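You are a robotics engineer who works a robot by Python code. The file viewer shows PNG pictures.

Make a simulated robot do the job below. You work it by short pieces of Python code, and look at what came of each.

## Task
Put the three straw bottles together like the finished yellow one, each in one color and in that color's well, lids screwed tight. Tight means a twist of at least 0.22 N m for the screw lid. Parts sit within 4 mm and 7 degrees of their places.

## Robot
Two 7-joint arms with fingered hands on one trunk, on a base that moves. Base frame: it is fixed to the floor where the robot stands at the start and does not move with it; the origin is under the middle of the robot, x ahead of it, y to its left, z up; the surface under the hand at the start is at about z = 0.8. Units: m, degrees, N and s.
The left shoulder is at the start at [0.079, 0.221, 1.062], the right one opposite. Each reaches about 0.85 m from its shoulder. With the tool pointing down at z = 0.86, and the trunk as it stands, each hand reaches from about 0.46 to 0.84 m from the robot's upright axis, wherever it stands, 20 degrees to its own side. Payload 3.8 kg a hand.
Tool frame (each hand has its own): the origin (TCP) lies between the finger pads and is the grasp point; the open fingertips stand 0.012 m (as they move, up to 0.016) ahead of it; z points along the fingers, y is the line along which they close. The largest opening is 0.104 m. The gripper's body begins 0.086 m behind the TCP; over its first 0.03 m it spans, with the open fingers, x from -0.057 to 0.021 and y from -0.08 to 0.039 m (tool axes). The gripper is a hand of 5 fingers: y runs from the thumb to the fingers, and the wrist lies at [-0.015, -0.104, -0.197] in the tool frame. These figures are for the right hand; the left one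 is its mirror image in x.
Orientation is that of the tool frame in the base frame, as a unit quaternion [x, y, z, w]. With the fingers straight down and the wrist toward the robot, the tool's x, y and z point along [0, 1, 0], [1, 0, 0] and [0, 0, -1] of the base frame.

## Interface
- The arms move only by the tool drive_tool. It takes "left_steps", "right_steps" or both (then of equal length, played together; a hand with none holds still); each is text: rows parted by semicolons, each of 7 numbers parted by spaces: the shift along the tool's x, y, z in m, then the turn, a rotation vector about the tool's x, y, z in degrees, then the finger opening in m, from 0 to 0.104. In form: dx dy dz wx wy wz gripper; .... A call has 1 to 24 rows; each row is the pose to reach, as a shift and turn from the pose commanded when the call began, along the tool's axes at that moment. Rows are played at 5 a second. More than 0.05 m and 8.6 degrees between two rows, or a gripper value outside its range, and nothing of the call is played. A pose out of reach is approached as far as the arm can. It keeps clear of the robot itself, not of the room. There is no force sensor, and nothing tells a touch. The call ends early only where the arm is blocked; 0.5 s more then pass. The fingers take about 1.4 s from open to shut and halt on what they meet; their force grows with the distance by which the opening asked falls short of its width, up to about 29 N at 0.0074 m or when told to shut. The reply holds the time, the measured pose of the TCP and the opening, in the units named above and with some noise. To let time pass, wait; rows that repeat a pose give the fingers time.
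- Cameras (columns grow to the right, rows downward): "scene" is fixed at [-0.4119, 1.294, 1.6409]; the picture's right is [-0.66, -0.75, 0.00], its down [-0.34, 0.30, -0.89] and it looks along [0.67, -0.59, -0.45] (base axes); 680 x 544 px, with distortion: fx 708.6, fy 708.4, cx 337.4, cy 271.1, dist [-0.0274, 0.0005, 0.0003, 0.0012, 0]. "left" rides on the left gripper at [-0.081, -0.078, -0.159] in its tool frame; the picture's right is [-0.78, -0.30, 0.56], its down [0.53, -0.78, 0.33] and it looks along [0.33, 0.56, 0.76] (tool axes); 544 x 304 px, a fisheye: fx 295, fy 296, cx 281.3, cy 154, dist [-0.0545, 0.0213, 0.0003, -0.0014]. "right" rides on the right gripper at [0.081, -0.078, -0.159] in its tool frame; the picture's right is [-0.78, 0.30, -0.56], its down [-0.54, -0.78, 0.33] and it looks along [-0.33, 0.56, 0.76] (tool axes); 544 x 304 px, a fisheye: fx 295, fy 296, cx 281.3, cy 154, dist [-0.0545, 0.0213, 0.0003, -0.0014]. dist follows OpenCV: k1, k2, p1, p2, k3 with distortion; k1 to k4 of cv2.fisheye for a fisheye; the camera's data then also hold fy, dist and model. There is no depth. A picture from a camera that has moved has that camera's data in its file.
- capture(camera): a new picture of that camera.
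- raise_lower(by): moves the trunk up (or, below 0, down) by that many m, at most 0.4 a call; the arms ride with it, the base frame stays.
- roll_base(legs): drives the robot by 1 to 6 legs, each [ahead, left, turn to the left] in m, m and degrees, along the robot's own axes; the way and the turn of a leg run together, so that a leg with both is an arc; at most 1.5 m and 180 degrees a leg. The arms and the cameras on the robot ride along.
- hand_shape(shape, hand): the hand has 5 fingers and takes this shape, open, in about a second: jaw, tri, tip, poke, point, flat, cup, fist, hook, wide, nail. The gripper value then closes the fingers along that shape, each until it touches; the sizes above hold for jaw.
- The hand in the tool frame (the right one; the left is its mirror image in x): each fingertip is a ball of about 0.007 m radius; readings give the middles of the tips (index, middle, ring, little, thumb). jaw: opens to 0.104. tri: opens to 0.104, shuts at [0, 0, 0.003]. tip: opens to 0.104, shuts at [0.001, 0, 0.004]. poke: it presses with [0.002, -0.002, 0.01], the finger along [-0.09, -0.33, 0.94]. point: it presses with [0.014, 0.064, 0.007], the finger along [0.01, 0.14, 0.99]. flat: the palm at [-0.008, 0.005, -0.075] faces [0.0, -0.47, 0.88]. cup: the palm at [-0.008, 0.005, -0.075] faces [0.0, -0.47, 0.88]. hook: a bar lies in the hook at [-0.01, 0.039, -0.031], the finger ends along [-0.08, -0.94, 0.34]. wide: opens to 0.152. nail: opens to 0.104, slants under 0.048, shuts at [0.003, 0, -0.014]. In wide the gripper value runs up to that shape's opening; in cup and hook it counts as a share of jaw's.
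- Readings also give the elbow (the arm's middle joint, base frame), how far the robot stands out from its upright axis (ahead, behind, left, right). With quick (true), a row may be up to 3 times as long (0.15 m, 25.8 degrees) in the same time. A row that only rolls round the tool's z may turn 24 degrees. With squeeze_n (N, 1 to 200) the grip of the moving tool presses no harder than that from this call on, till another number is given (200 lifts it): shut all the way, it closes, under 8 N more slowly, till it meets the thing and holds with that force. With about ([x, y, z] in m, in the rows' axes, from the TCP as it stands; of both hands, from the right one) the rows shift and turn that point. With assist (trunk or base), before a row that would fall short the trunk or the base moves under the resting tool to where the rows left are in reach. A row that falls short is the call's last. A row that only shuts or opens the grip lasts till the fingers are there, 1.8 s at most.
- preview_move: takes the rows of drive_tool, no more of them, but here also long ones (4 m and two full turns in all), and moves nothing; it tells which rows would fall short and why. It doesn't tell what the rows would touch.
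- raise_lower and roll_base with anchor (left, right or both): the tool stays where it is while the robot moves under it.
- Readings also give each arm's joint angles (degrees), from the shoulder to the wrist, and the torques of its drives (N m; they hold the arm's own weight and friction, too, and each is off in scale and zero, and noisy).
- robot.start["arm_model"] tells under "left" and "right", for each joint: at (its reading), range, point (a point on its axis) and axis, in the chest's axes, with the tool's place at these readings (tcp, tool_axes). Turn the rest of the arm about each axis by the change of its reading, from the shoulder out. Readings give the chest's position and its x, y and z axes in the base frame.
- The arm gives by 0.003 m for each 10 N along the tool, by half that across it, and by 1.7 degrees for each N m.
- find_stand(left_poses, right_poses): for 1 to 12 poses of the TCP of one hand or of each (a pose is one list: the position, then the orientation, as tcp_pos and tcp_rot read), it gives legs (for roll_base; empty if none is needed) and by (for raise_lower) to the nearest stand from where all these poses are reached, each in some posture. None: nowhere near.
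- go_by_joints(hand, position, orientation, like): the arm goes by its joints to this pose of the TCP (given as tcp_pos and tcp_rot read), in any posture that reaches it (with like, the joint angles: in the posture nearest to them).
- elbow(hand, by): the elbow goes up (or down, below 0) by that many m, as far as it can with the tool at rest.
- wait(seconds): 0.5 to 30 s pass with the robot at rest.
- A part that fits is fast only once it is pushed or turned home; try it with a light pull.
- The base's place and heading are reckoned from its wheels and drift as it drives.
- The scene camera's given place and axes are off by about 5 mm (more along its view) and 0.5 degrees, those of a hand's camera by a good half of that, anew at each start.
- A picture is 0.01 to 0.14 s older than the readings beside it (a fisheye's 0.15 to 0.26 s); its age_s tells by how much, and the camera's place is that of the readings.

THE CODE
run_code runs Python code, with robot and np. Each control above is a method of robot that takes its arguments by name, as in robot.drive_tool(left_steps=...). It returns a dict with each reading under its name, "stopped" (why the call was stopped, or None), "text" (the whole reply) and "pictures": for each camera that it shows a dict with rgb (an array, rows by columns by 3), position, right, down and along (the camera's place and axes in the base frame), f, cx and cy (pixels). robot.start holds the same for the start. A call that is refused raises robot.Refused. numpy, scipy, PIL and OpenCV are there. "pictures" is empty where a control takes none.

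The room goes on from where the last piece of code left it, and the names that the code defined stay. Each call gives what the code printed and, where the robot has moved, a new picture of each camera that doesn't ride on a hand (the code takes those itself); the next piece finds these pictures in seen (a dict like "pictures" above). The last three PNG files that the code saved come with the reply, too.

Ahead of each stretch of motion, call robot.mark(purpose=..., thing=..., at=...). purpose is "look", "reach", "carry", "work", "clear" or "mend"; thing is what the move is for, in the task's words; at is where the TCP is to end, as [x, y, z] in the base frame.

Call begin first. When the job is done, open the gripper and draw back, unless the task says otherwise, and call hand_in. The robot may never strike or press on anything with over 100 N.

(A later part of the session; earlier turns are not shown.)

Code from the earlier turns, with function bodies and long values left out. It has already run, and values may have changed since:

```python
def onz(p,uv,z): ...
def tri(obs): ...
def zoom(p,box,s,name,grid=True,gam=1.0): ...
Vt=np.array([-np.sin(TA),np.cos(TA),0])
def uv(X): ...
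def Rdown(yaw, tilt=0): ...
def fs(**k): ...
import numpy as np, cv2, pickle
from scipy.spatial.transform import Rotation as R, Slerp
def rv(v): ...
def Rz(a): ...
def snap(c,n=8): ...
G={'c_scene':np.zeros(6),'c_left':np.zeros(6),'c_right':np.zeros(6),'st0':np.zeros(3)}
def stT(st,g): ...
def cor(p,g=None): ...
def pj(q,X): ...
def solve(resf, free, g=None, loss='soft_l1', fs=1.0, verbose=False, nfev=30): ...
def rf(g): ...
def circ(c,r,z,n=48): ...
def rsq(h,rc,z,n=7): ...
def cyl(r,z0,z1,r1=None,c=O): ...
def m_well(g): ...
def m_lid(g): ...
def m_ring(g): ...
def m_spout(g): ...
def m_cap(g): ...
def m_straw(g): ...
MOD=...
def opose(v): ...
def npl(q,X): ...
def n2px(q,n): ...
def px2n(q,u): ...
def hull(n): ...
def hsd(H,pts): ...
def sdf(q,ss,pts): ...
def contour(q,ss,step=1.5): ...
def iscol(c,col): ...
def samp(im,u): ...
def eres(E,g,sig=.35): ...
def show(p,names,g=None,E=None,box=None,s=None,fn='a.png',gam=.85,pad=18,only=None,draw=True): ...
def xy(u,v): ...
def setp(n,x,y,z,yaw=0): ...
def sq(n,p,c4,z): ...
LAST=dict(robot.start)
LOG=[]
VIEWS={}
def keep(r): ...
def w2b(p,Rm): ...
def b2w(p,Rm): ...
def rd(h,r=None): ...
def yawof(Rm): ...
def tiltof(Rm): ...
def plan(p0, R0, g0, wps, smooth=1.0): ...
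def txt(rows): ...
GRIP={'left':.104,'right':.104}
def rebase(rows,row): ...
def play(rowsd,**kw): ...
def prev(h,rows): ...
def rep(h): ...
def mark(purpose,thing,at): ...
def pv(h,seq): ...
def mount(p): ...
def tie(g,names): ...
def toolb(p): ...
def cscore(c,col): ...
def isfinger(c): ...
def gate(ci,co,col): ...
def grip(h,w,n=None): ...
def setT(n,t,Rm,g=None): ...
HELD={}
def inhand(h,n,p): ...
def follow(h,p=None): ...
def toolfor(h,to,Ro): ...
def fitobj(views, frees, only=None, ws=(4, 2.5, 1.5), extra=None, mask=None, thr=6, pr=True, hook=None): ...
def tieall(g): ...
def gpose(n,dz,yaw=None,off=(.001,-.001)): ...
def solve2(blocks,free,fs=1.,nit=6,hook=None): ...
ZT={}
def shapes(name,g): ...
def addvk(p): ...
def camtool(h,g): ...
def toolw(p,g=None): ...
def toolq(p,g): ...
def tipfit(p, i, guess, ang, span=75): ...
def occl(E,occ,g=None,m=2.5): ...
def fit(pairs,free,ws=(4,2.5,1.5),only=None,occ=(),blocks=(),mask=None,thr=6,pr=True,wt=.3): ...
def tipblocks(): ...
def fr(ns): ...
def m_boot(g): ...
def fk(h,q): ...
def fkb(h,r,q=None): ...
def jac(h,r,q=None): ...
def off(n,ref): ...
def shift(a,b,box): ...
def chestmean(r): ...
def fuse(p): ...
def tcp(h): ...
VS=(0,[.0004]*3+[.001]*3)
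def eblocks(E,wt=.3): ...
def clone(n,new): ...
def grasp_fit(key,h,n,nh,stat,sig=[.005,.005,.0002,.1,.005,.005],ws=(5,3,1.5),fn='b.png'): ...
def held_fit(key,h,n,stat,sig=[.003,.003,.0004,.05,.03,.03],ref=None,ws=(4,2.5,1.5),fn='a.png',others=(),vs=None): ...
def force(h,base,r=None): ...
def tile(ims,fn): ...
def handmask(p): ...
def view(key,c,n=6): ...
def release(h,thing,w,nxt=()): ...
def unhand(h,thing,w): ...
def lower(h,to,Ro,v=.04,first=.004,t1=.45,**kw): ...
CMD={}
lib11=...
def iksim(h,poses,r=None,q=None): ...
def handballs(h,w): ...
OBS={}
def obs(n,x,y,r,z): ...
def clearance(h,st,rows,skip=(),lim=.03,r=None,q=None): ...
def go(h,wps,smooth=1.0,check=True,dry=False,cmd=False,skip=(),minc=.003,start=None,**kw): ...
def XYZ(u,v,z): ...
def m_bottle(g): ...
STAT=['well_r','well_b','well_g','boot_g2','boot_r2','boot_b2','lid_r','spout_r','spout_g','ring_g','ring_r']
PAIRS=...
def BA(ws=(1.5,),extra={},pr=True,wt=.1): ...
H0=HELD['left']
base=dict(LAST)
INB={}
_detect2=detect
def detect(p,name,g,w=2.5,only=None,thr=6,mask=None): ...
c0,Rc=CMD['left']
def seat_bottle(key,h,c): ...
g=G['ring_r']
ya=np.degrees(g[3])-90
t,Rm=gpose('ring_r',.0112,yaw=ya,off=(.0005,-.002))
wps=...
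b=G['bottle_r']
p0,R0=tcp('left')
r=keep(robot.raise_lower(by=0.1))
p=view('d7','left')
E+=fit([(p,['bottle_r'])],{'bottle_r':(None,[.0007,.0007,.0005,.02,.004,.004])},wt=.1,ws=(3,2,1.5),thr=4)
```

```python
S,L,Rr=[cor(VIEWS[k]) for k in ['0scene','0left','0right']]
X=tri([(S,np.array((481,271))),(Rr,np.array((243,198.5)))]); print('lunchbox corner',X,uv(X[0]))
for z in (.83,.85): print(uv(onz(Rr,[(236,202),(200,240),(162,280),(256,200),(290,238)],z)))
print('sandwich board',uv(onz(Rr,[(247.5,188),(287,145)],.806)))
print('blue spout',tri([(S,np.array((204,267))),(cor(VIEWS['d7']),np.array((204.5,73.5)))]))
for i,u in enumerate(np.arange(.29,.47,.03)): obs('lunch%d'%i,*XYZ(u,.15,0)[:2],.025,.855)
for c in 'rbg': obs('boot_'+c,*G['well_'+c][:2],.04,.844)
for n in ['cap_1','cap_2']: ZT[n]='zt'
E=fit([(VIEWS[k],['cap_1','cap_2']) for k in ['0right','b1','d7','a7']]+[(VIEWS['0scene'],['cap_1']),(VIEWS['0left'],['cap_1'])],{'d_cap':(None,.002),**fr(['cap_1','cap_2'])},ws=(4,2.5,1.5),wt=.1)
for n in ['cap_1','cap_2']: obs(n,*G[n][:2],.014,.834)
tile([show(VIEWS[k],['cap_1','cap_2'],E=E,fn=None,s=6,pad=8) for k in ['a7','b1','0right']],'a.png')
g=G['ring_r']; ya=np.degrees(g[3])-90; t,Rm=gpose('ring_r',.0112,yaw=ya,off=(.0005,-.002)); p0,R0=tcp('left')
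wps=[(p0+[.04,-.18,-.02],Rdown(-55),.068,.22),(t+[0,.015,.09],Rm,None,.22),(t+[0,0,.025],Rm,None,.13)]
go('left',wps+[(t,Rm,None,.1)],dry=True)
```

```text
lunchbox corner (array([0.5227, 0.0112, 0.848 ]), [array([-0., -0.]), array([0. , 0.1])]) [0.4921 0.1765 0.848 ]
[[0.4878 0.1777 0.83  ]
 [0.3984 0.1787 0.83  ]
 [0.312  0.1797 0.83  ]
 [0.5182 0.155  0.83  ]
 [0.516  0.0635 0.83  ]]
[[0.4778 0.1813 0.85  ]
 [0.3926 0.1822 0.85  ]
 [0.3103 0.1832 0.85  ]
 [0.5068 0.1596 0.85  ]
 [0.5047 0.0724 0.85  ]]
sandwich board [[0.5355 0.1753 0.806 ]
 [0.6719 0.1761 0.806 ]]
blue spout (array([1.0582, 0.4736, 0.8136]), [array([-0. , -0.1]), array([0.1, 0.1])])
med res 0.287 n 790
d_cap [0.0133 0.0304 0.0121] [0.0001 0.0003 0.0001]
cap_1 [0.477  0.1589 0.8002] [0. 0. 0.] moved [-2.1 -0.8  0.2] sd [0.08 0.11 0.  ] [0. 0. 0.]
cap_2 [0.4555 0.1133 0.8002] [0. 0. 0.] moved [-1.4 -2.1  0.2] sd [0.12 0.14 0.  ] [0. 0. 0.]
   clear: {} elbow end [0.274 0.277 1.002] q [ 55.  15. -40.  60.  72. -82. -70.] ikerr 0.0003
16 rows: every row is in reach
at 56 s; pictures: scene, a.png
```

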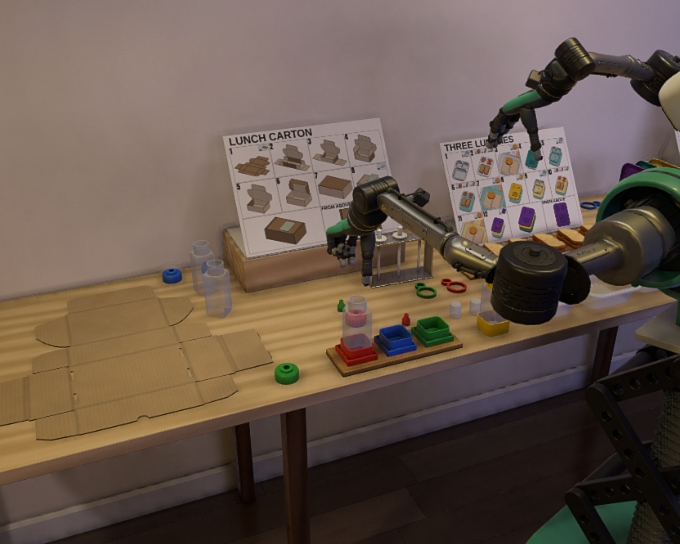

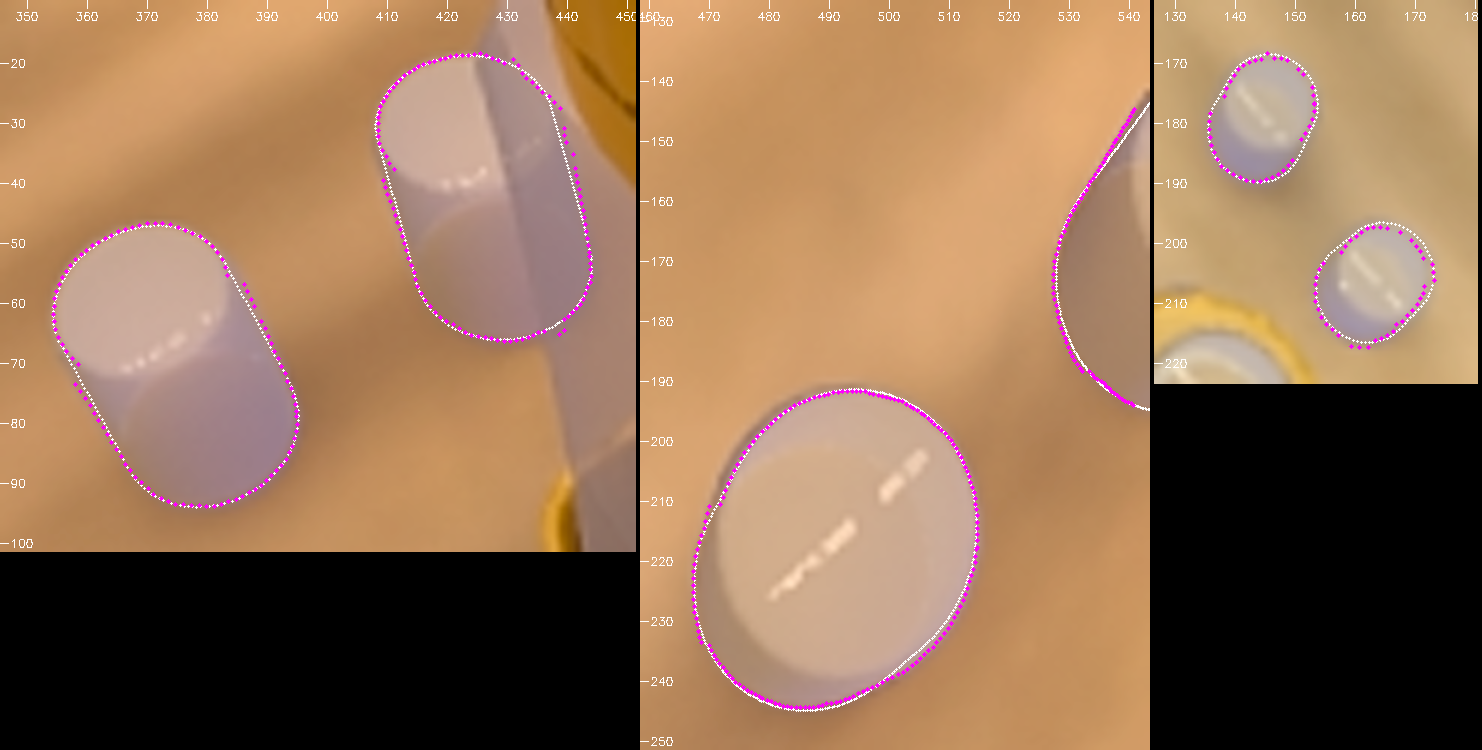

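```python
for k in [k for k in OBS if k.startswith('lunch')]: del OBS[k]
for i,u in enumerate(np.linspace(.29,.482,9)): obs('lunch%d'%i,*XYZ(u,.157,0)[:2],.025,.85)
for i,v in enumerate(np.linspace(.0,.135,6)): obs('lunchb%d'%i,*XYZ(.482,v,0)[:2],.025,.85)
ya=-87; t,Rm=gpose('ring_r',.0112,yaw=ya,off=(.0005,-.002)); p0,R0=tcp('left')
wps=[(p0+[.04,-.18,-.02],Rdown(-55),.066,.22),(t+[0,.015,.09],Rm,None,.22),(t+[0,0,.025],Rm,None,.13)]
b=G['bottle_r']
go('left',wps+[(t,Rm,None,.1)],dry=True)
if go('left',wps+[(t,Rm,None,.1),(t+[0,0,.1],Rm,None,.1),(t+[-.01,.15,.18],Rdown(-20),None,.2),(b[:3]+[0,0,.17],Rdown(78),None,.2),(b[:3]+[0,0,.116],Rdown(78),None,.1)],dry=True,skip=['bottle_r']):
    mark('reach','red ring',t)
    go('left',wps)
    p=view('e1','left')
    E=fit([(p,['ring_r','ring_g','cap_1','cap_2'])],{p['vk']:(0,[.002]*3+[.003]*3)},wt=.1); im=show(p,['ring_r','ring_g','cap_1','cap_2'],E=E,box=(0,0,544,304),s=3)
```

```text
clear: {'lunch8': (9, 'finger', 16), 'lunchb5': (21, 'finger', 16)} elbow end [0.266 0.286 0.995] q [ 53.  17. -40.  65.  71. -78. -63.] ikerr 0.0003
16 rows: every row is in reach
   clear: {'lunch8': (11, 'finger', 15), 'lunchb5': (23, 'finger', 15)} elbow end [0.159 0.468 1.066] q [  44.   61.  -33.  101.   31. -109.   93.] ikerr 0.0002
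44 rows: every row is in reach
   clear: {'lunch8': (14, 'finger', 15), 'lunchb5': (28, 'finger', 15)} elbow end [0.27  0.291 1.001] q [ 55.  18. -40.  68.  72. -81. -60.] ikerr 0.0000
left t=59.5 tcp [0.5619 0.0524 0.8361] yaw -87.04 tilt [0.33 0.42] grip 0.0673 q [59.9, 21.8, -51.0, 67.2, 80.5, -74.6, -58.4] tq [16.45, -0.29, 5.37, 4.48, 0.49, 0.51, 0.01]
   actual-aim uvz mm [ 2.4 -0.5 -0.3] deg [ 0.51 -0.18 -0.04] elbow [0.2799, 0.3088, 1.0227]
med res 0.154 n 481
v_e1 [-0.   1.  -0.1] [ 0.17 -0.02  0.03] sd [0.5 0.4 0.3] [0.11 0.13 0.1 ]
at 60 s; pictures: scene, a.png
```

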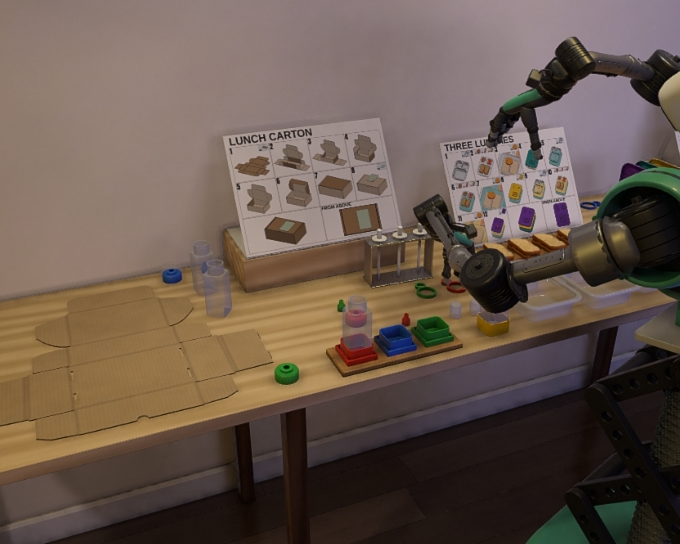

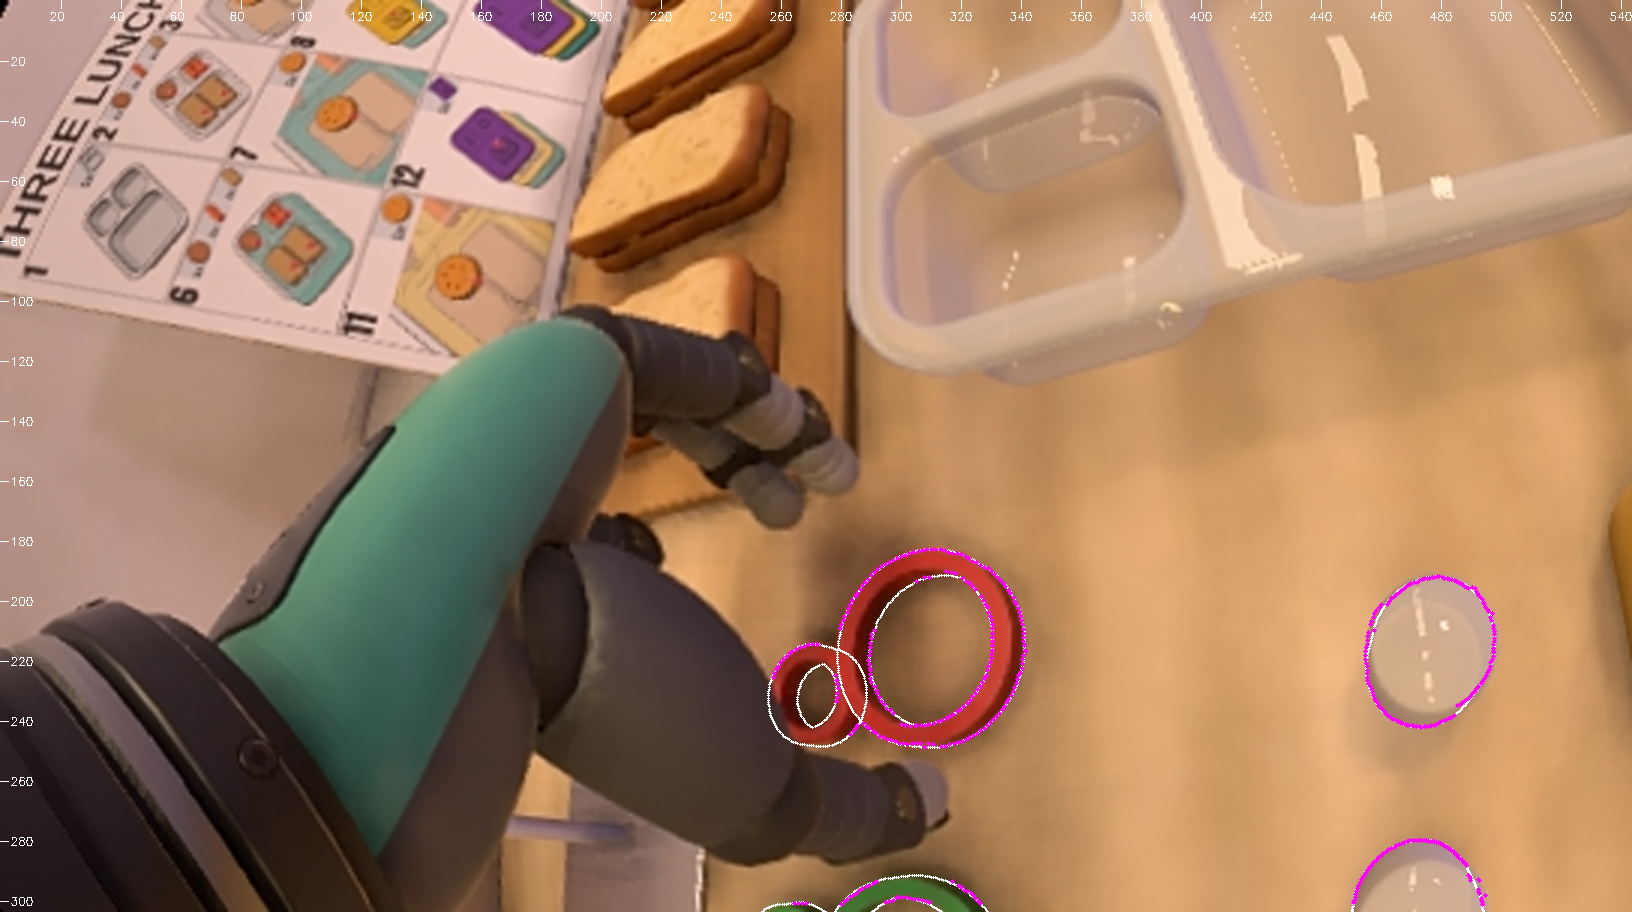

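```python
lib12=r'''
KC={}
def go(h,wps,smooth=1.0,check=True,dry=False,cmd=False,skip=(),minc=.003,far=None,touch=False,**kw):
    meas=tcp(h)
    if h not in KC: KC[h]=meas
    if far is None: far=np.linalg.norm(np.array(wps[-1][0])-meas[0])>.08
    st=CMD[h] if cmd else (KC[h] if far else meas)
    rows=plan(*st,GRIP[h],wps,smooth)
    if check or dry:
        c,q=clearance(h,st,rows,skip); ok,t=prev(h,rows)
        if not ok or dry or c<minc:
            print(len(rows),'rows:',t)
            if dry: return ok
            raise RuntimeError('out of reach or too close')
    r=play({h:rows},**kw); ap=lambda s:(s[0]+s[1]@rows[-1,:3],s[1]@rv(np.radians(rows[-1,3:6])))
    CMD[h]=ap(st); KC[h]=ap(KC[h]); rep(h); p,Rm=tcp(h)
    dp=p-KC[h][0]; dr=R.from_matrix(Rm@KC[h][1].T).as_rotvec()
    print('   actual-aim uvz mm',(uv(p-CMD[h][0])*1e3).round(1),'deg',uv(np.degrees(R.from_matrix(Rm@CMD[h][1].T).as_rotvec())).round(2),'| actual-cmd',(uv(dp)*1e3).round(1),uv(np.degrees(dr)).round(2),'elbow',LAST[h+'_elbow'])
    if r.get('stopped'): KC.pop(h)
    elif not touch: KC[h]=(KC[h][0]+.4*dp,rv(.35*dr)@KC[h][1])
    return r
'''
exec(lib12)
PAIRS.append((VIEWS['e1'],['ring_r','ring_g']))
t,Rm=gpose('ring_r',.0111,yaw=ya,off=(.0005,-.002)); base=dict(LAST)
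go('left',[(t+[0,0,.012],Rm,.064,.05),(t,Rm,None,.04)]); force('left',base)
grip('left',0,10); force('left',base)
p=grasp_fit('e2','left','ring_r','ring_rh',['ring_g','cap_1','cap_2'],sig=[.005,.005,.0003,.2,.02,.02])
```

```text
clear: {'lunch8': (9, 'finger', 5), 'lunchb5': (21, 'finger', 5)} elbow end [0.274 0.305 1.014] q [ 58.  21. -51.  65.  81. -73. -61.] ikerr 0.0001
left t=60.8 tcp [0.5596 0.0529 0.8119] yaw -87.05 tilt [ 0.22 -0.36] grip 0.0646 q [57.8, 21.3, -50.8, 65.3, 80.6, -72.6, -61.1] tq [16.46, -0.6, 4.99, 4.62, 0.54, 0.39, 0.04]
   actual-aim uvz mm [ 0.  -0.8  0.5] deg [-0.27 -0.32 -0.05] | actual-cmd [ 0.  -0.8  0.5] [-0.27 -0.32 -0.05] elbow [0.2756, 0.3066, 1.0147]
dtq [ 0.01 -0.31 -0.38  0.14  0.05 -0.12  0.03] F uvz [ 0.5  0.4 -0. ] M uvz [-0.04 -0.01 -0.01]
left t=62.3 tcp [0.5596 0.0528 0.8118] yaw -87.05 tilt [ 0.25 -0.33] grip 0.0404 q [57.8, 21.3, -50.8, 65.3, 80.5, -72.6, -61.1] tq [15.61, 0.06, 5.12, 4.11, 0.58, 0.38, -0.03]
[[-0.0091, 0.0245, 0.004], [0.0093, 0.0241, 0.0046], [0.0243, -0.0073, -0.0556], [0.0358, -0.008, -0.0629], [0.0004, -0.0326, 0.0021]]
dtq [-0.84  0.35 -0.25 -0.37  0.09 -0.13 -0.04] F uvz [0.6 0.1 0.9] M uvz [0.1  0.04 0.05]
med res 0.199 n 238
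v_e2 [-0.2  0.3  0.1] [ 0.02 -0.02  0.01] sd [0.2 0.2 0.3] [0.05 0.05 0.05]
med res 0.120 n 129
ring_rh [0.5601 0.0567 0.8002] [-4.38  0.15  0.09] moved [-0.1  0.9 -0. ] sd [0.18 0.23 0.29] [0.83 0.75 0.6 ]
in hand ring_rh [ 0.0008 -0.0035  0.0117] yaw 82.65 axis [0.31 0.47]
at 62 s; pictures: scene, b.png
```

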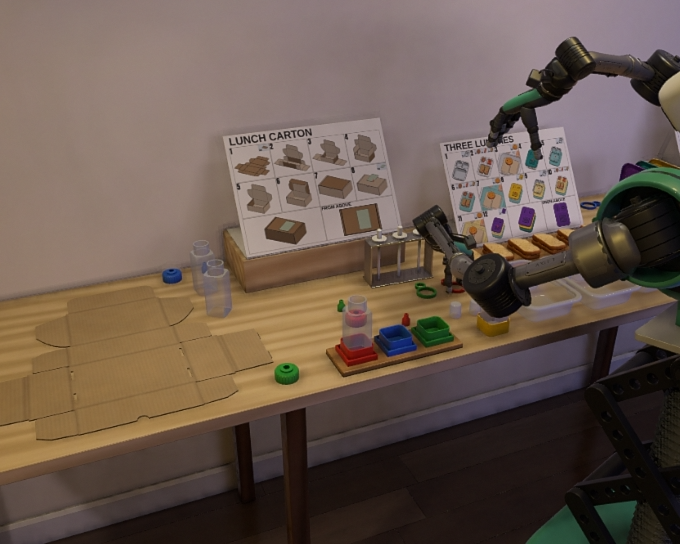

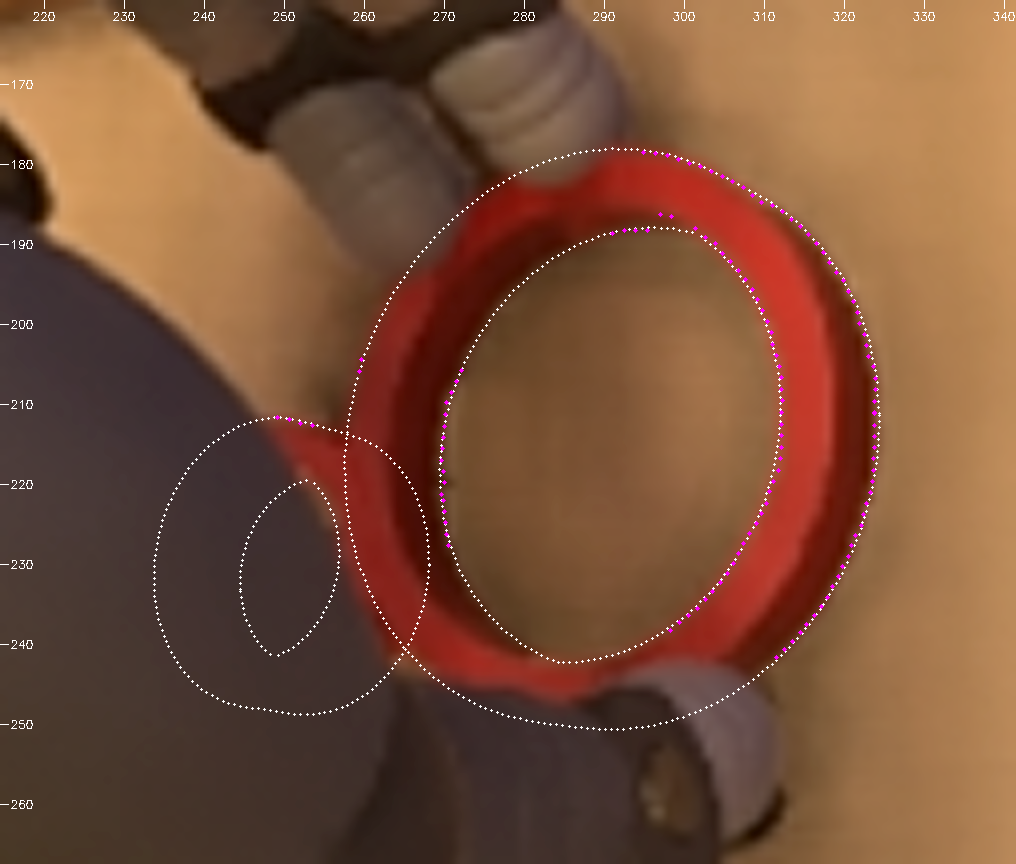

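```python
b=G['bottle_r']; LOOP=161.3
t,Rm=toolfor('left',b[:3]+[0,0,.1285],Rz(LOOP)); p0,R0=tcp('left'); print(yawof(Rm))
mark('carry','red ring',t-[0,0,.024])
go('left',[(p0+[0,0,.03],None,None,.08),(p0+[0,.02,.11],Rdown(-75),None,.18),(p0+[-.01,.2,.185],Rdown(-5),None,.2),(t+[0,-.01,.04],Rm,None,.2),(t+[0,0,.008],Rm,None,.06)],skip=['bottle_r'])
STAT=['well_r','well_b','well_g','boot_g2','boot_r2','boot_b2','lid_r','lid_g','spout_r','spout_g','ring_g']
p=view('e3','left'); follow('left',p)
im=show(p,STAT+['ring_rh','bottle_r'],box=(0,0,544,304),s=3,fn='a.png'); im=show(p,['ring_rh','bottle_r'],fn='b.png'); print(LAST['left_fingertips'])
```

```text
78.64797780616377
   clear: {'lunch8': (9, 'finger', 0), 'lunchb5': (24, 'finger', 0)} elbow end [0.165 0.478 1.104] q [  58.   66.  -46.  101.   39. -109.   96.] ikerr 0.0002
left t=69.3 tcp [0.4995 0.4548 0.9603] yaw 78.68 tilt [-0.39  0.05] grip 0.0 q [50.6, 61.7, -35.1, 100.3, 33.4, -111.4, 92.2] tq [11.9, 5.78, 6.65, 2.34, -0.65, -0.05, 0.01]
   actual-aim uvz mm [ 0.5  1.3 -2.9] deg [-0.5   0.02  0.03] | actual-cmd [ 0.5  1.3 -2.9] [-0.5   0.02  0.03] elbow [0.1668, 0.4719, 1.0787]
[[-0.0081, 0.0019, 0.0039], [0.0081, 0.0019, 0.0023], [0.0255, -0.0061, -0.0582], [0.0358, -0.0086, -0.0641], [0.0002, -0.0055, 0.0018]]
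at 69 s; pictures: scene, a.png, b.png
```

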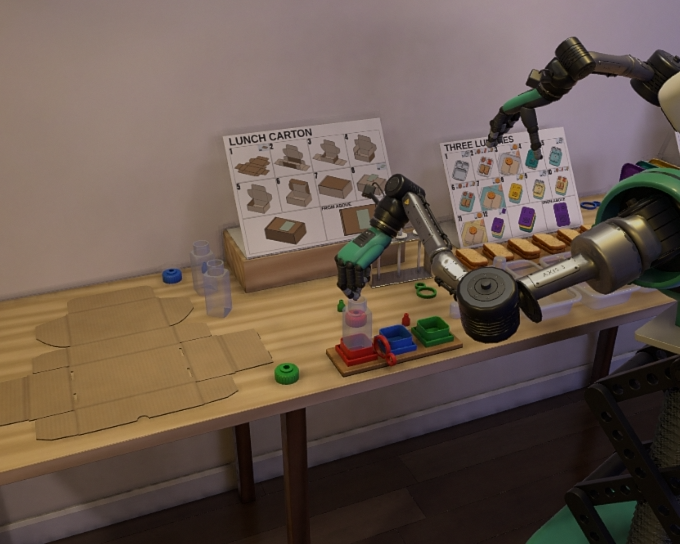

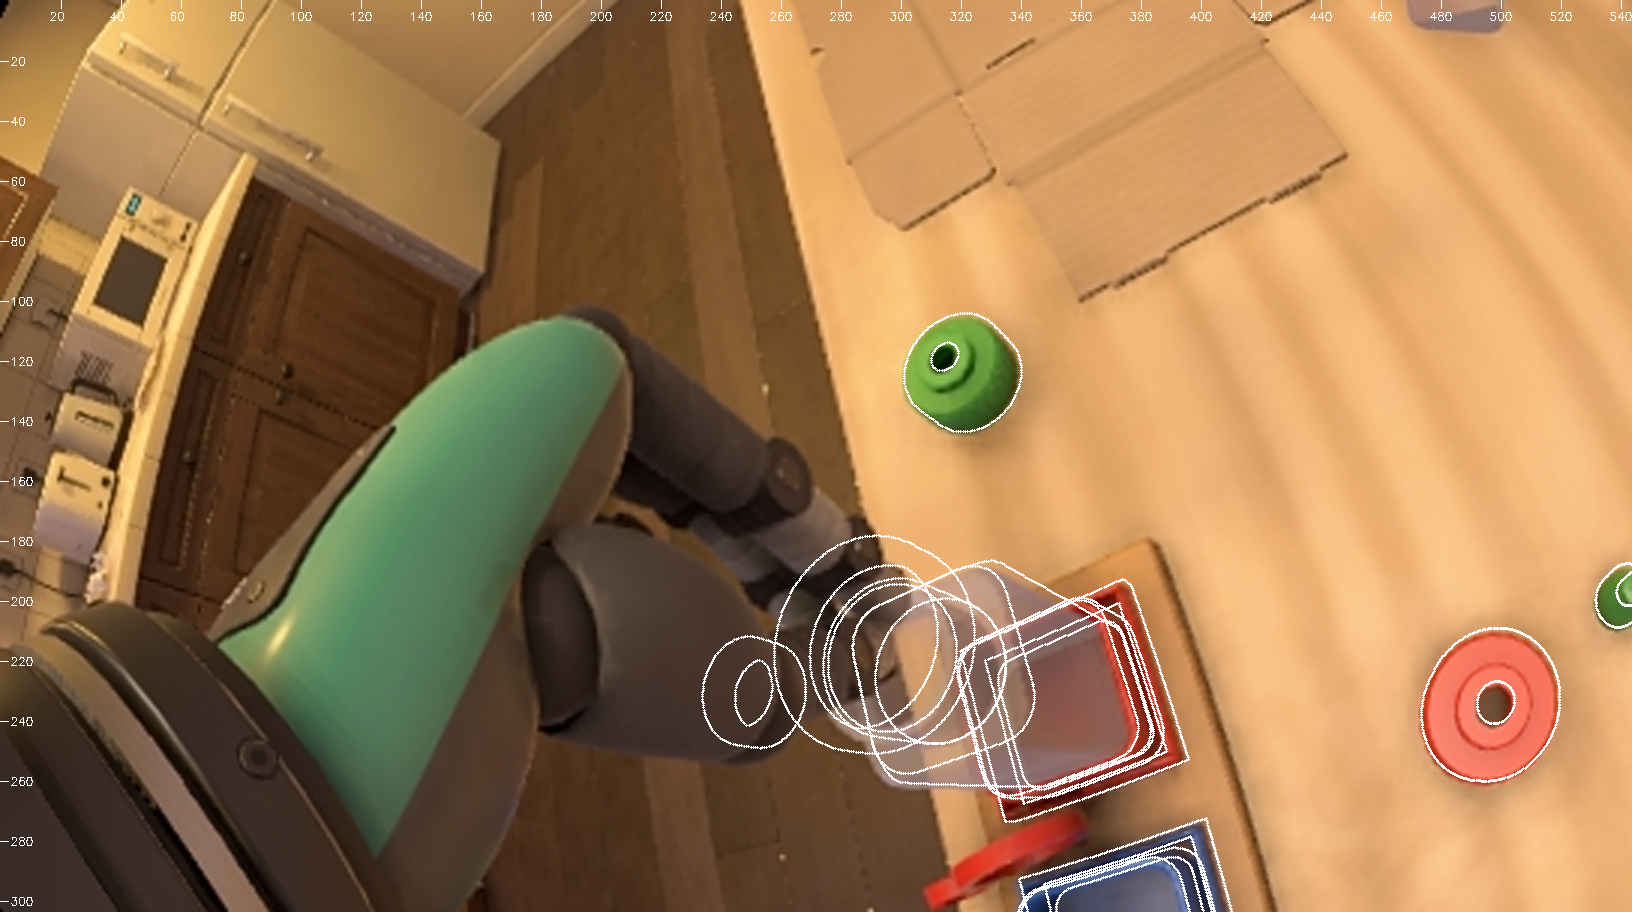

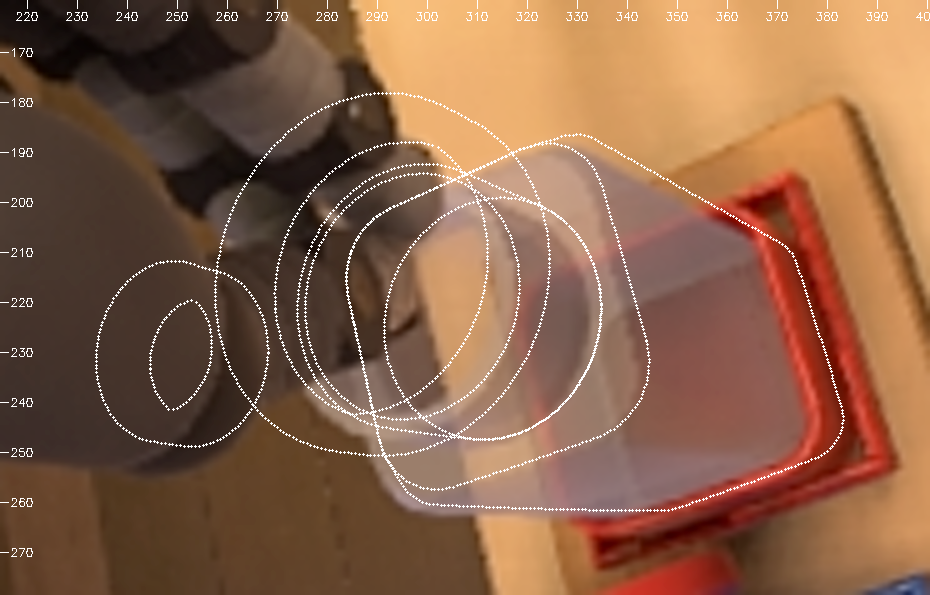

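```python
s=view('se3','scene',16); rr=view('re3','right',8); del rr['hm']; p=VIEWS['e3']
tile([zoom(s,(330,290,430,380),10,None,gam=.8),zoom(p,(290,240,400,304),8,None,gam=.8)],'a.png'); zoom(rr,(0,20,200,220),5,'b.png')
ST2=['well_r','well_b','well_g','boot_g2','boot_r2','boot_b2','lid_r','lid_g','spout_g']
E=fit([(p,ST2)],{p['vk']:(0,[.002]*3+[.004]*3)},occ=['bottle_r'],wt=.1,ws=(4,2.5,1.5))
G['bottle_rx']=G['bottle_r'].copy(); INB['bottle_rx']='boot_r2'
E+=fit([(p,['bottle_rx']),(s,['bottle_rx'])],{'bottle_rx':(None,[.001,.001,.0005,.02,.02,.02])},wt=.1,ws=(4,3,2,1.5),thr=4); tile([show(p,['bottle_rx','boot_r2'],E=E,fn=None,s=7),show(s,['bottle_rx','boot_r2'],E=E,fn=None,s=7)],'c.png')
print(LOG[-2]['left_grip_width'],LOG[-2]['left_tcp_pos'],LOG[-2]['left_fingertips'])
```

```text
med res 0.118 n 583
v_e3 [ 1.   0.6 -0.2] [-0.   -0.04  0.02] sd [0.9 0.6 0.4] [0.12 0.13 0.11]
med res 0.237 n 335
bottle_rx [0.4959 0.451  0.8153] [-19.03   0.16   0.12] moved [-1.2  0.4  0.4] sd [0.55 0.6  0.34] [0.55 0.31 0.29]
0.0273 [0.5039, 0.4268, 0.9919] [[-0.0082, 0.0148, 0.0017], [0.009, 0.0138, 0.0019], [0.0257, -0.0041, -0.0664], [0.0372, -0.0048, -0.0705], [-0.0014, -0.0142, 0.0]]
at 69 s; pictures: a.png, b.png, c.png
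```

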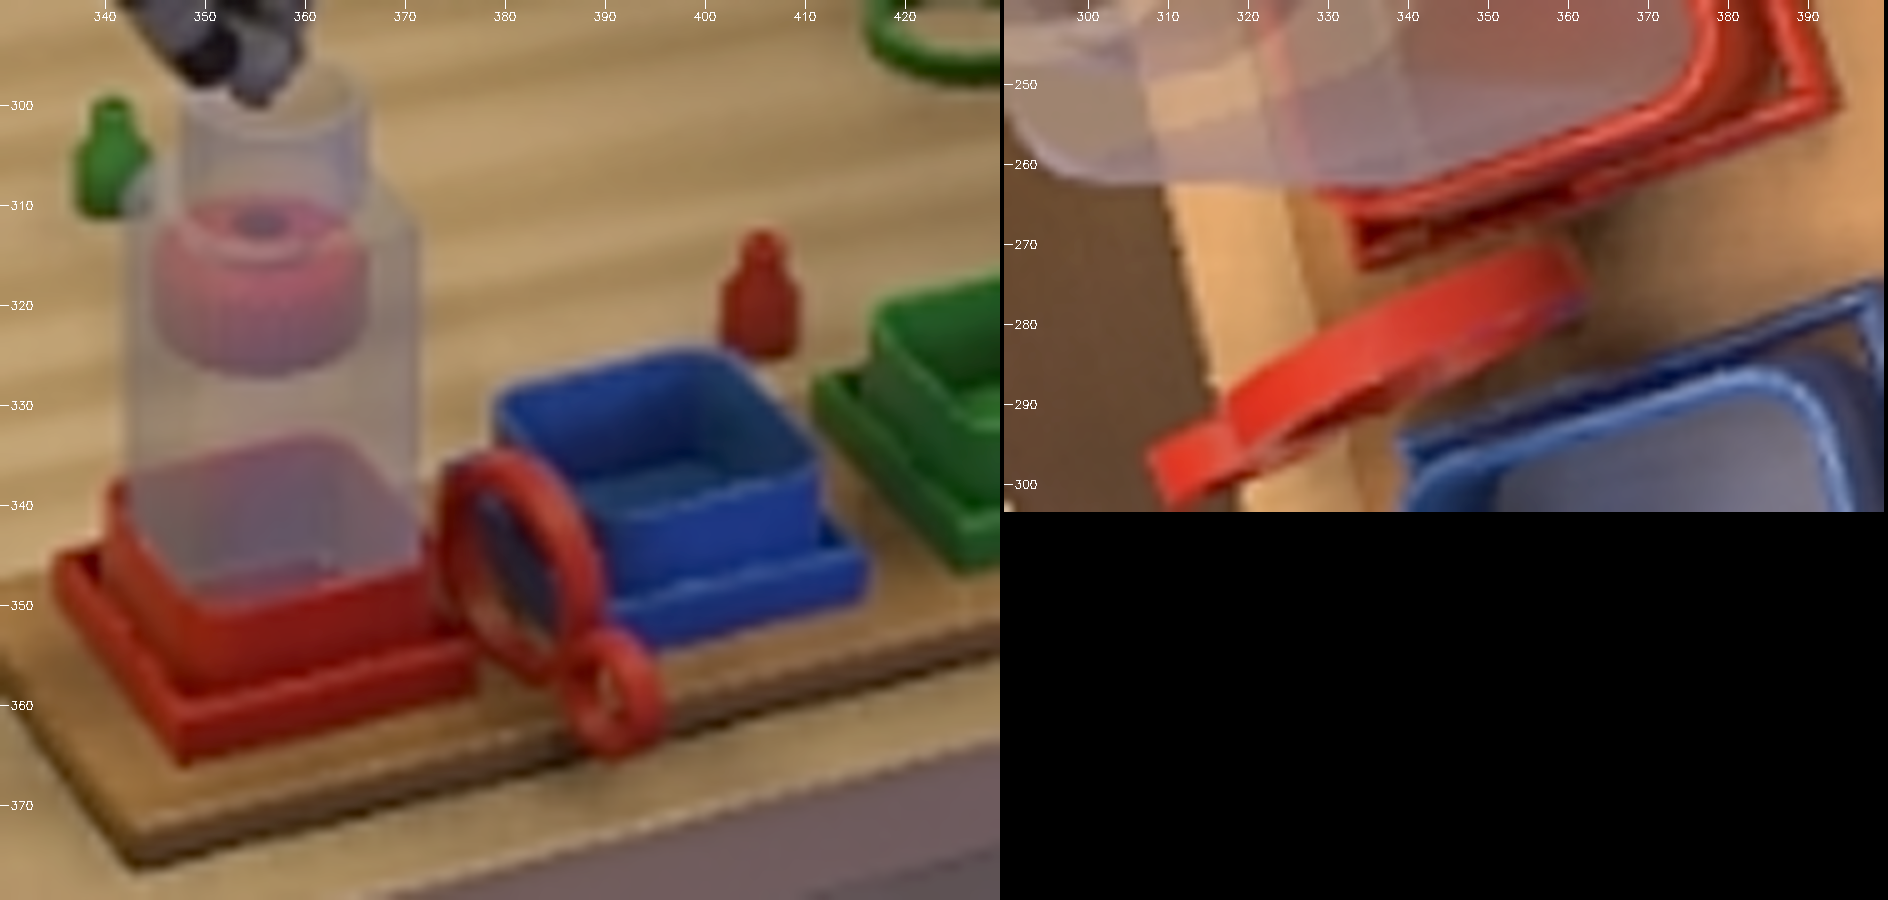

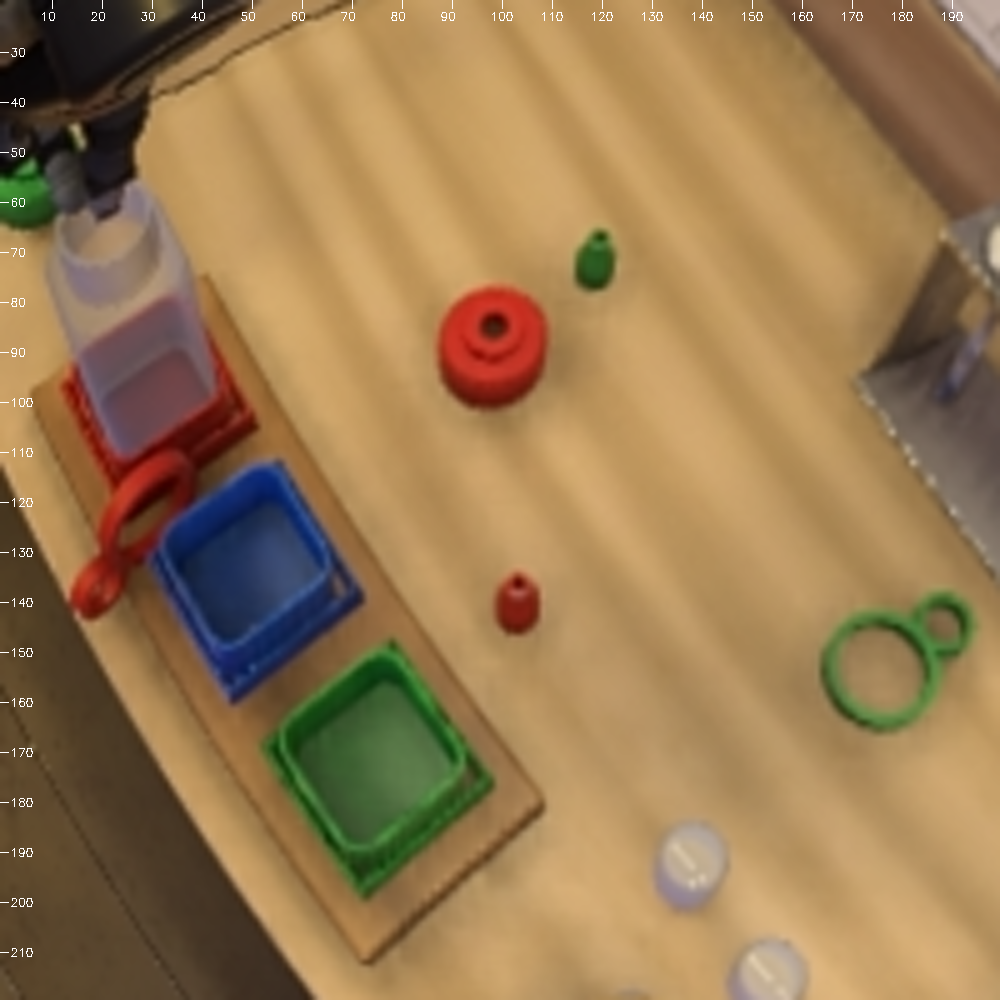

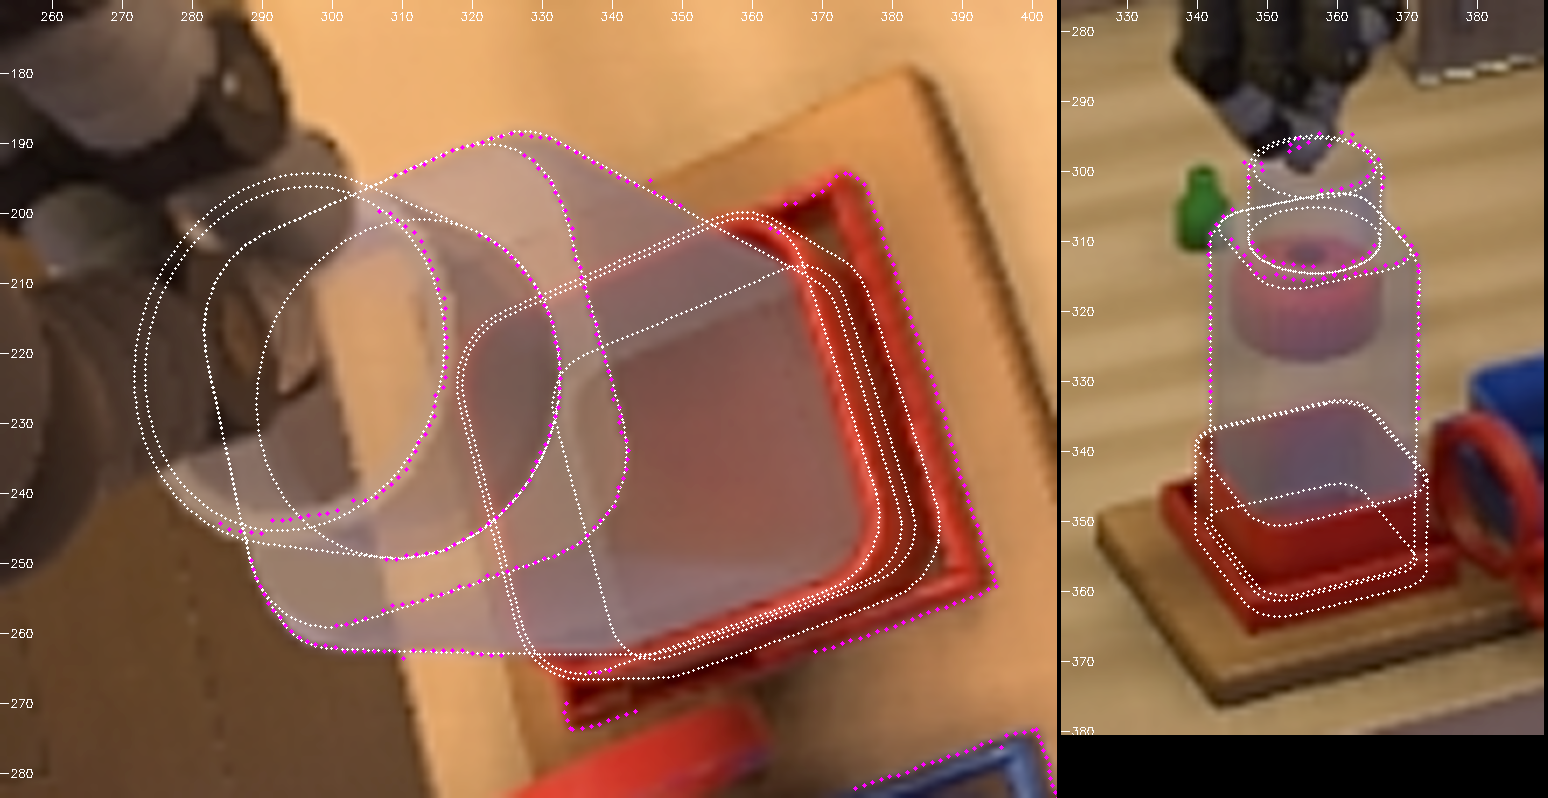

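```python
G['bottle_r']=(G['bottle_r']+G['bottle_rx'])/2
E=fit([(rr,['well_b','well_g','boot_g2','boot_b2','lid_r','spout_r','ring_g','spout_g'])],{rr['vk']:VS},wt=.05,ws=(3,1.5))
qs,ql,qr=cor(s),cor(p),cor(rr)
C=tri([(qs,np.array((381.7,346.3))),(qr,np.array((29,122)))]); Lp=tri([(qs,np.array((390.6,358.7))),(qr,np.array((19,137)))]); print(C,uv(C[0]),Lp,uv(Lp[0]))
ex=Lp[0]-C[0]; print(np.linalg.norm(ex)); ex/=np.linalg.norm(ex); ez=Vt-ex*(Vt@ex); ez/=np.linalg.norm(ez); Ro=np.c_[ex,np.cross(ez,ex),ez]
# pose with a fixed pre-rotation, so that the fit has no singularity
PRE={'ring_rs':Ro}
def shapes(name,g):
    kind=name.split('_')[0]; v=g[name]
    if name in ZT: v=v.copy(); v[2]=g[ZT[name]][0]
    Rm,t=opose(v)
    if name in PRE: Rm=Rm@PRE[name]
    return {n:([s_@Rm.T+t for s_ in ss],sg) for n,ss,sg in MOD[kind](g)}
G['ring_rs']=np.r_[C[0]-ez*.0037,0,0,0]
E=fit([(v,['ring_rs']) for v in (s,p,rr)],{'ring_rs':(None,[.005]*3+[.2]*3)},wt=.1,ws=(3,2.5,2,1.5),only={'ring':['out','lout','in']})
Rr_=opose(G['ring_rs'])[0]@PRE['ring_rs']; cen=G['ring_rs'][:3]+Rr_[:,2]*.0037; print('centre',uv(cen),'loop dir',uv(Rr_[:,0]),'normal',uv(Rr_[:,2]),'loop',uv(cen+.035*Rr_[:,0]))
print('wells',uv(G['well_r'][:3]),uv(G['well_b'][:3]))
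tile([show(v,['ring_rs'],E=E,fn=None,s=10,pad=10) for v in (s,p,rr)],'a.png')
```

```text
med res 0.159 n 594
v_re3 [0.  0.1 0.1] [-0.03  0.02 -0.  ] sd [0.3 0.3 0.4] [0.04 0.04 0.05]
(array([0.4577, 0.4149, 0.8354]), [array([0., 0.]), array([ 0. , -0.1])]) [0.3024 0.5387 0.8354] (array([0.4258, 0.4198, 0.8228]), [array([0.2, 0.1]), array([ 0. , -0.3])]) [0.2706 0.5332 0.8228]
0.0347044215758935
med res 0.133 n 153
ring_rs [0.4583 0.4117 0.8349] [ 2.31  2.89 -1.27] moved [ 1.2  0.4 -0.7] sd [0.57 0.29 1.01] [0.76 0.8  2.05]
centre [0.3033 0.5394 0.8349] loop dir [-0.9091 -0.1743 -0.3784] normal [-0.1862  0.9825 -0.0052] loop [0.2714 0.5333 0.8216]
wells [0.3278 0.5857 0.8124] [0.3275 0.4958 0.8124]
at 69 s; pictures: a.png
```

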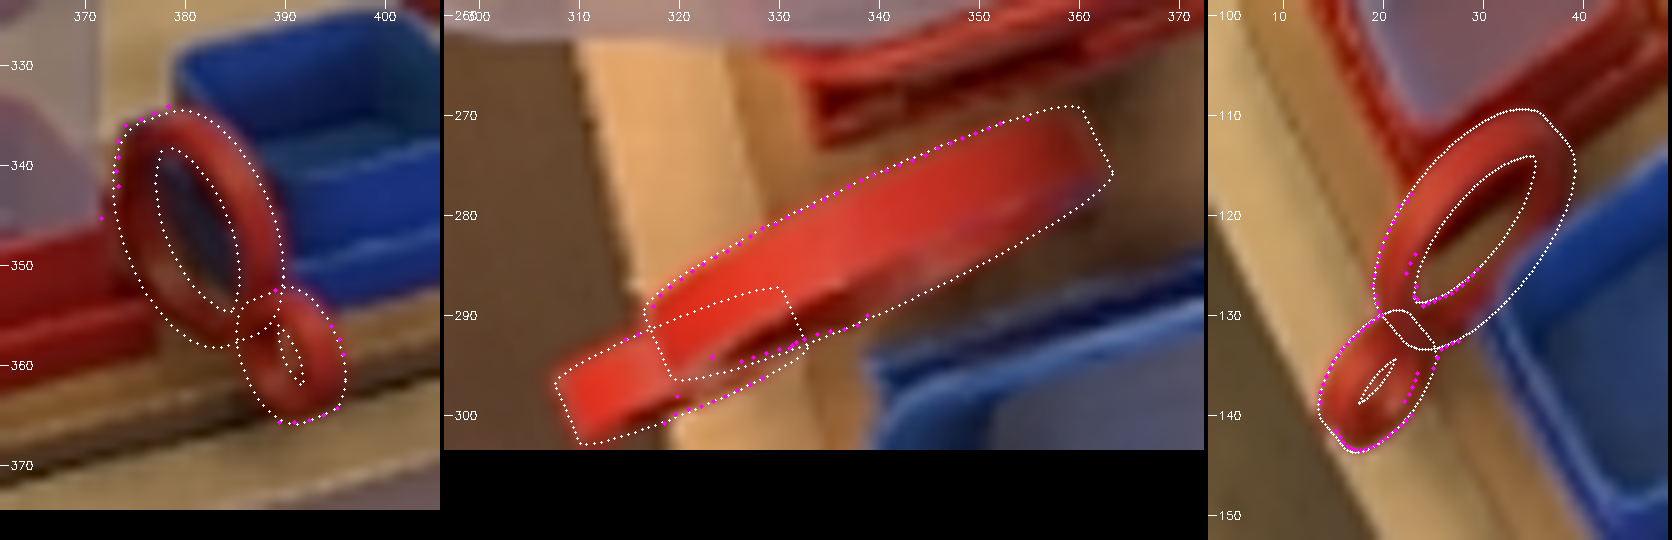

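```python
SQ=set()
def obsq(n,x,y,r,z): OBS[n]=(x,y,r,z); SQ.add(n)
src=lib11[lib11.index('def clearance'):lib11.index('def go(')]
src=src.replace("d=np.hypot(np.maximum(np.hypot(C[:,0]-x,C[:,1]-y)-r_,0),np.maximum(C[:,2]-z,0))-rad","""D=C-[x,y,0]; dh=np.hypot(np.maximum(abs(D@Ut)-r_+.008,0),np.maximum(abs(D@Vt)-r_+.008,0))-.008 if n in SQ else np.hypot(D[:,0],D[:,1])-r_
            d=np.hypot(np.maximum(dh,0),np.maximum(C[:,2]-z,0))-rad""")
exec(src)
for c in 'rbg': obsq('boot_'+c,*G['well_'+c][:2],.029,.8437); obsq('well_'+c,*G['well_'+c][:2],.034,.8235)
obsq('bottle_r',*G['bottle_r'][:2],.025,.92); obs('bottle_r_neck',*G['bottle_r'][:2],.019,.944)
SHAPE={'left':'tri','right':'jaw'}
_hb=handballs
def handballs(h,w):
    B=_hb(h,w); s_=1 if h=='left' else -1
    if SHAPE[h] in('tip','nail'):
        B=[b for i,b in enumerate(B) if not(8<=i<16)]
        for f in np.linspace(0,1,4): B+=[('curl',(np.array([.009,.034,-.035])*(1-f)+np.array([.008,.027,-.085])*f)*[s_,1,1],.011),('curl',(np.array([.009,.034,-.035])*(1-f)+np.array([.009,-.005,-.052])*f)*[s_,1,1],.009)]
    return B
ex,ez=Rr_[:,0],Rr_[:,2]; cen[2]=.8362
def ringgrasp(beta):
    y=-ex; z0=np.cross(ex,ez); z0*=-np.sign(z0[2]); z=np.cos(np.radians(beta))*z0+np.sin(np.radians(beta))*ez; Rm=np.c_[np.cross(y,z),y,z]
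    mid=cen+ex*(.0485-.0246)/2; return mid-Rm@np.array([-.003,-.001,.0035]),Rm
p0,R0=tcp('left'); SHAPE['left']='tip'
for beta in (40,50,58):
    t,Rm=ringgrasp(beta); print(beta,uv(t))
    wps=[(p0+[0,0,.04],None,.086,.1),(t-Rm[:,2]*.06+[0,0,.09],R.from_matrix([R0,Rm]).mean([.3,.7]).as_matrix(),None,.15),(t-Rm[:,2]*.05,Rm,None,.15),(t,Rm,None,.05)]
    rows=plan(p0,R0,.086,wps); clearance('left',(t-Rm[:,2]*.05,Rm),plan(t-Rm[:,2]*.05,Rm,.086,[(t,Rm,None,.05)]),q=clearance('left',(p0,R0),rows,lim=-1)[1]); print(prev('left',rows)[1])
SHAPE['left']='tri'
```

```text
40 [0.2916 0.5373 0.8363]
   clear: {} elbow end [0.064 0.508 1.12 ] q [  8.  83. -44. 124. -23. -65.  75.] ikerr 0.0004
   clear: {'bottle_r': (5, 'curl', 8), 'bottle_r_neck': (18, 'curl', 8), 'boot_r': (17, 'finger', 8), 'boot_b': (10, 'finger', 8), 'well_r': (30, 'finger', 8), 'well_b': (27, 'finger', 8)} elbow end [0.064 0.508 1.12 ] q [  8.  83. -44. 124. -23. -65.  75.] ikerr 0.0002
every row is in reach
50 [0.2918 0.5365 0.8363]
   clear: {} elbow end [0.068 0.497 1.078] q [ 11.  75. -47. 122. -30. -74.  65.] ikerr 0.0004
   clear: {'bottle_r': (14, 'curl', 8), 'bottle_r_neck': (25, 'finger', 8), 'boot_r': (17, 'finger', 8), 'boot_b': (8, 'finger', 7), 'well_r': (28, 'finger', 8), 'well_b': (25, 'finger', 8)} elbow end [0.068 0.497 1.078] q [ 11.  75. -47. 122. -30. -74.  65.] ikerr 0.0001
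every row is in reach
58 [0.2919 0.5359 0.8361]
   clear: {} elbow end [0.074 0.485 1.05 ] q [ 13.  69. -50. 119. -36. -81.  59.] ikerr 0.0018
   clear: {'yel_loop': (19, 'cam', 0), 'bottle_r': (17, 'finger', 8), 'bottle_r_neck': (26, 'finger', 8), 'boot_r': (16, 'finger', 8), 'boot_b': (6, 'finger', 7), 'boot_g': (25, 'palm', 8), 'well_r': (27, 'finger', 8), 'well_b': (23, 'finger', 8)} elbow end [0.074 0.485 1.05 ] q [ 13.  69. -50. 119. -36. -81.  59.] ikerr 0.0002
every row is in reach
at 69 s; pictures: scene
```

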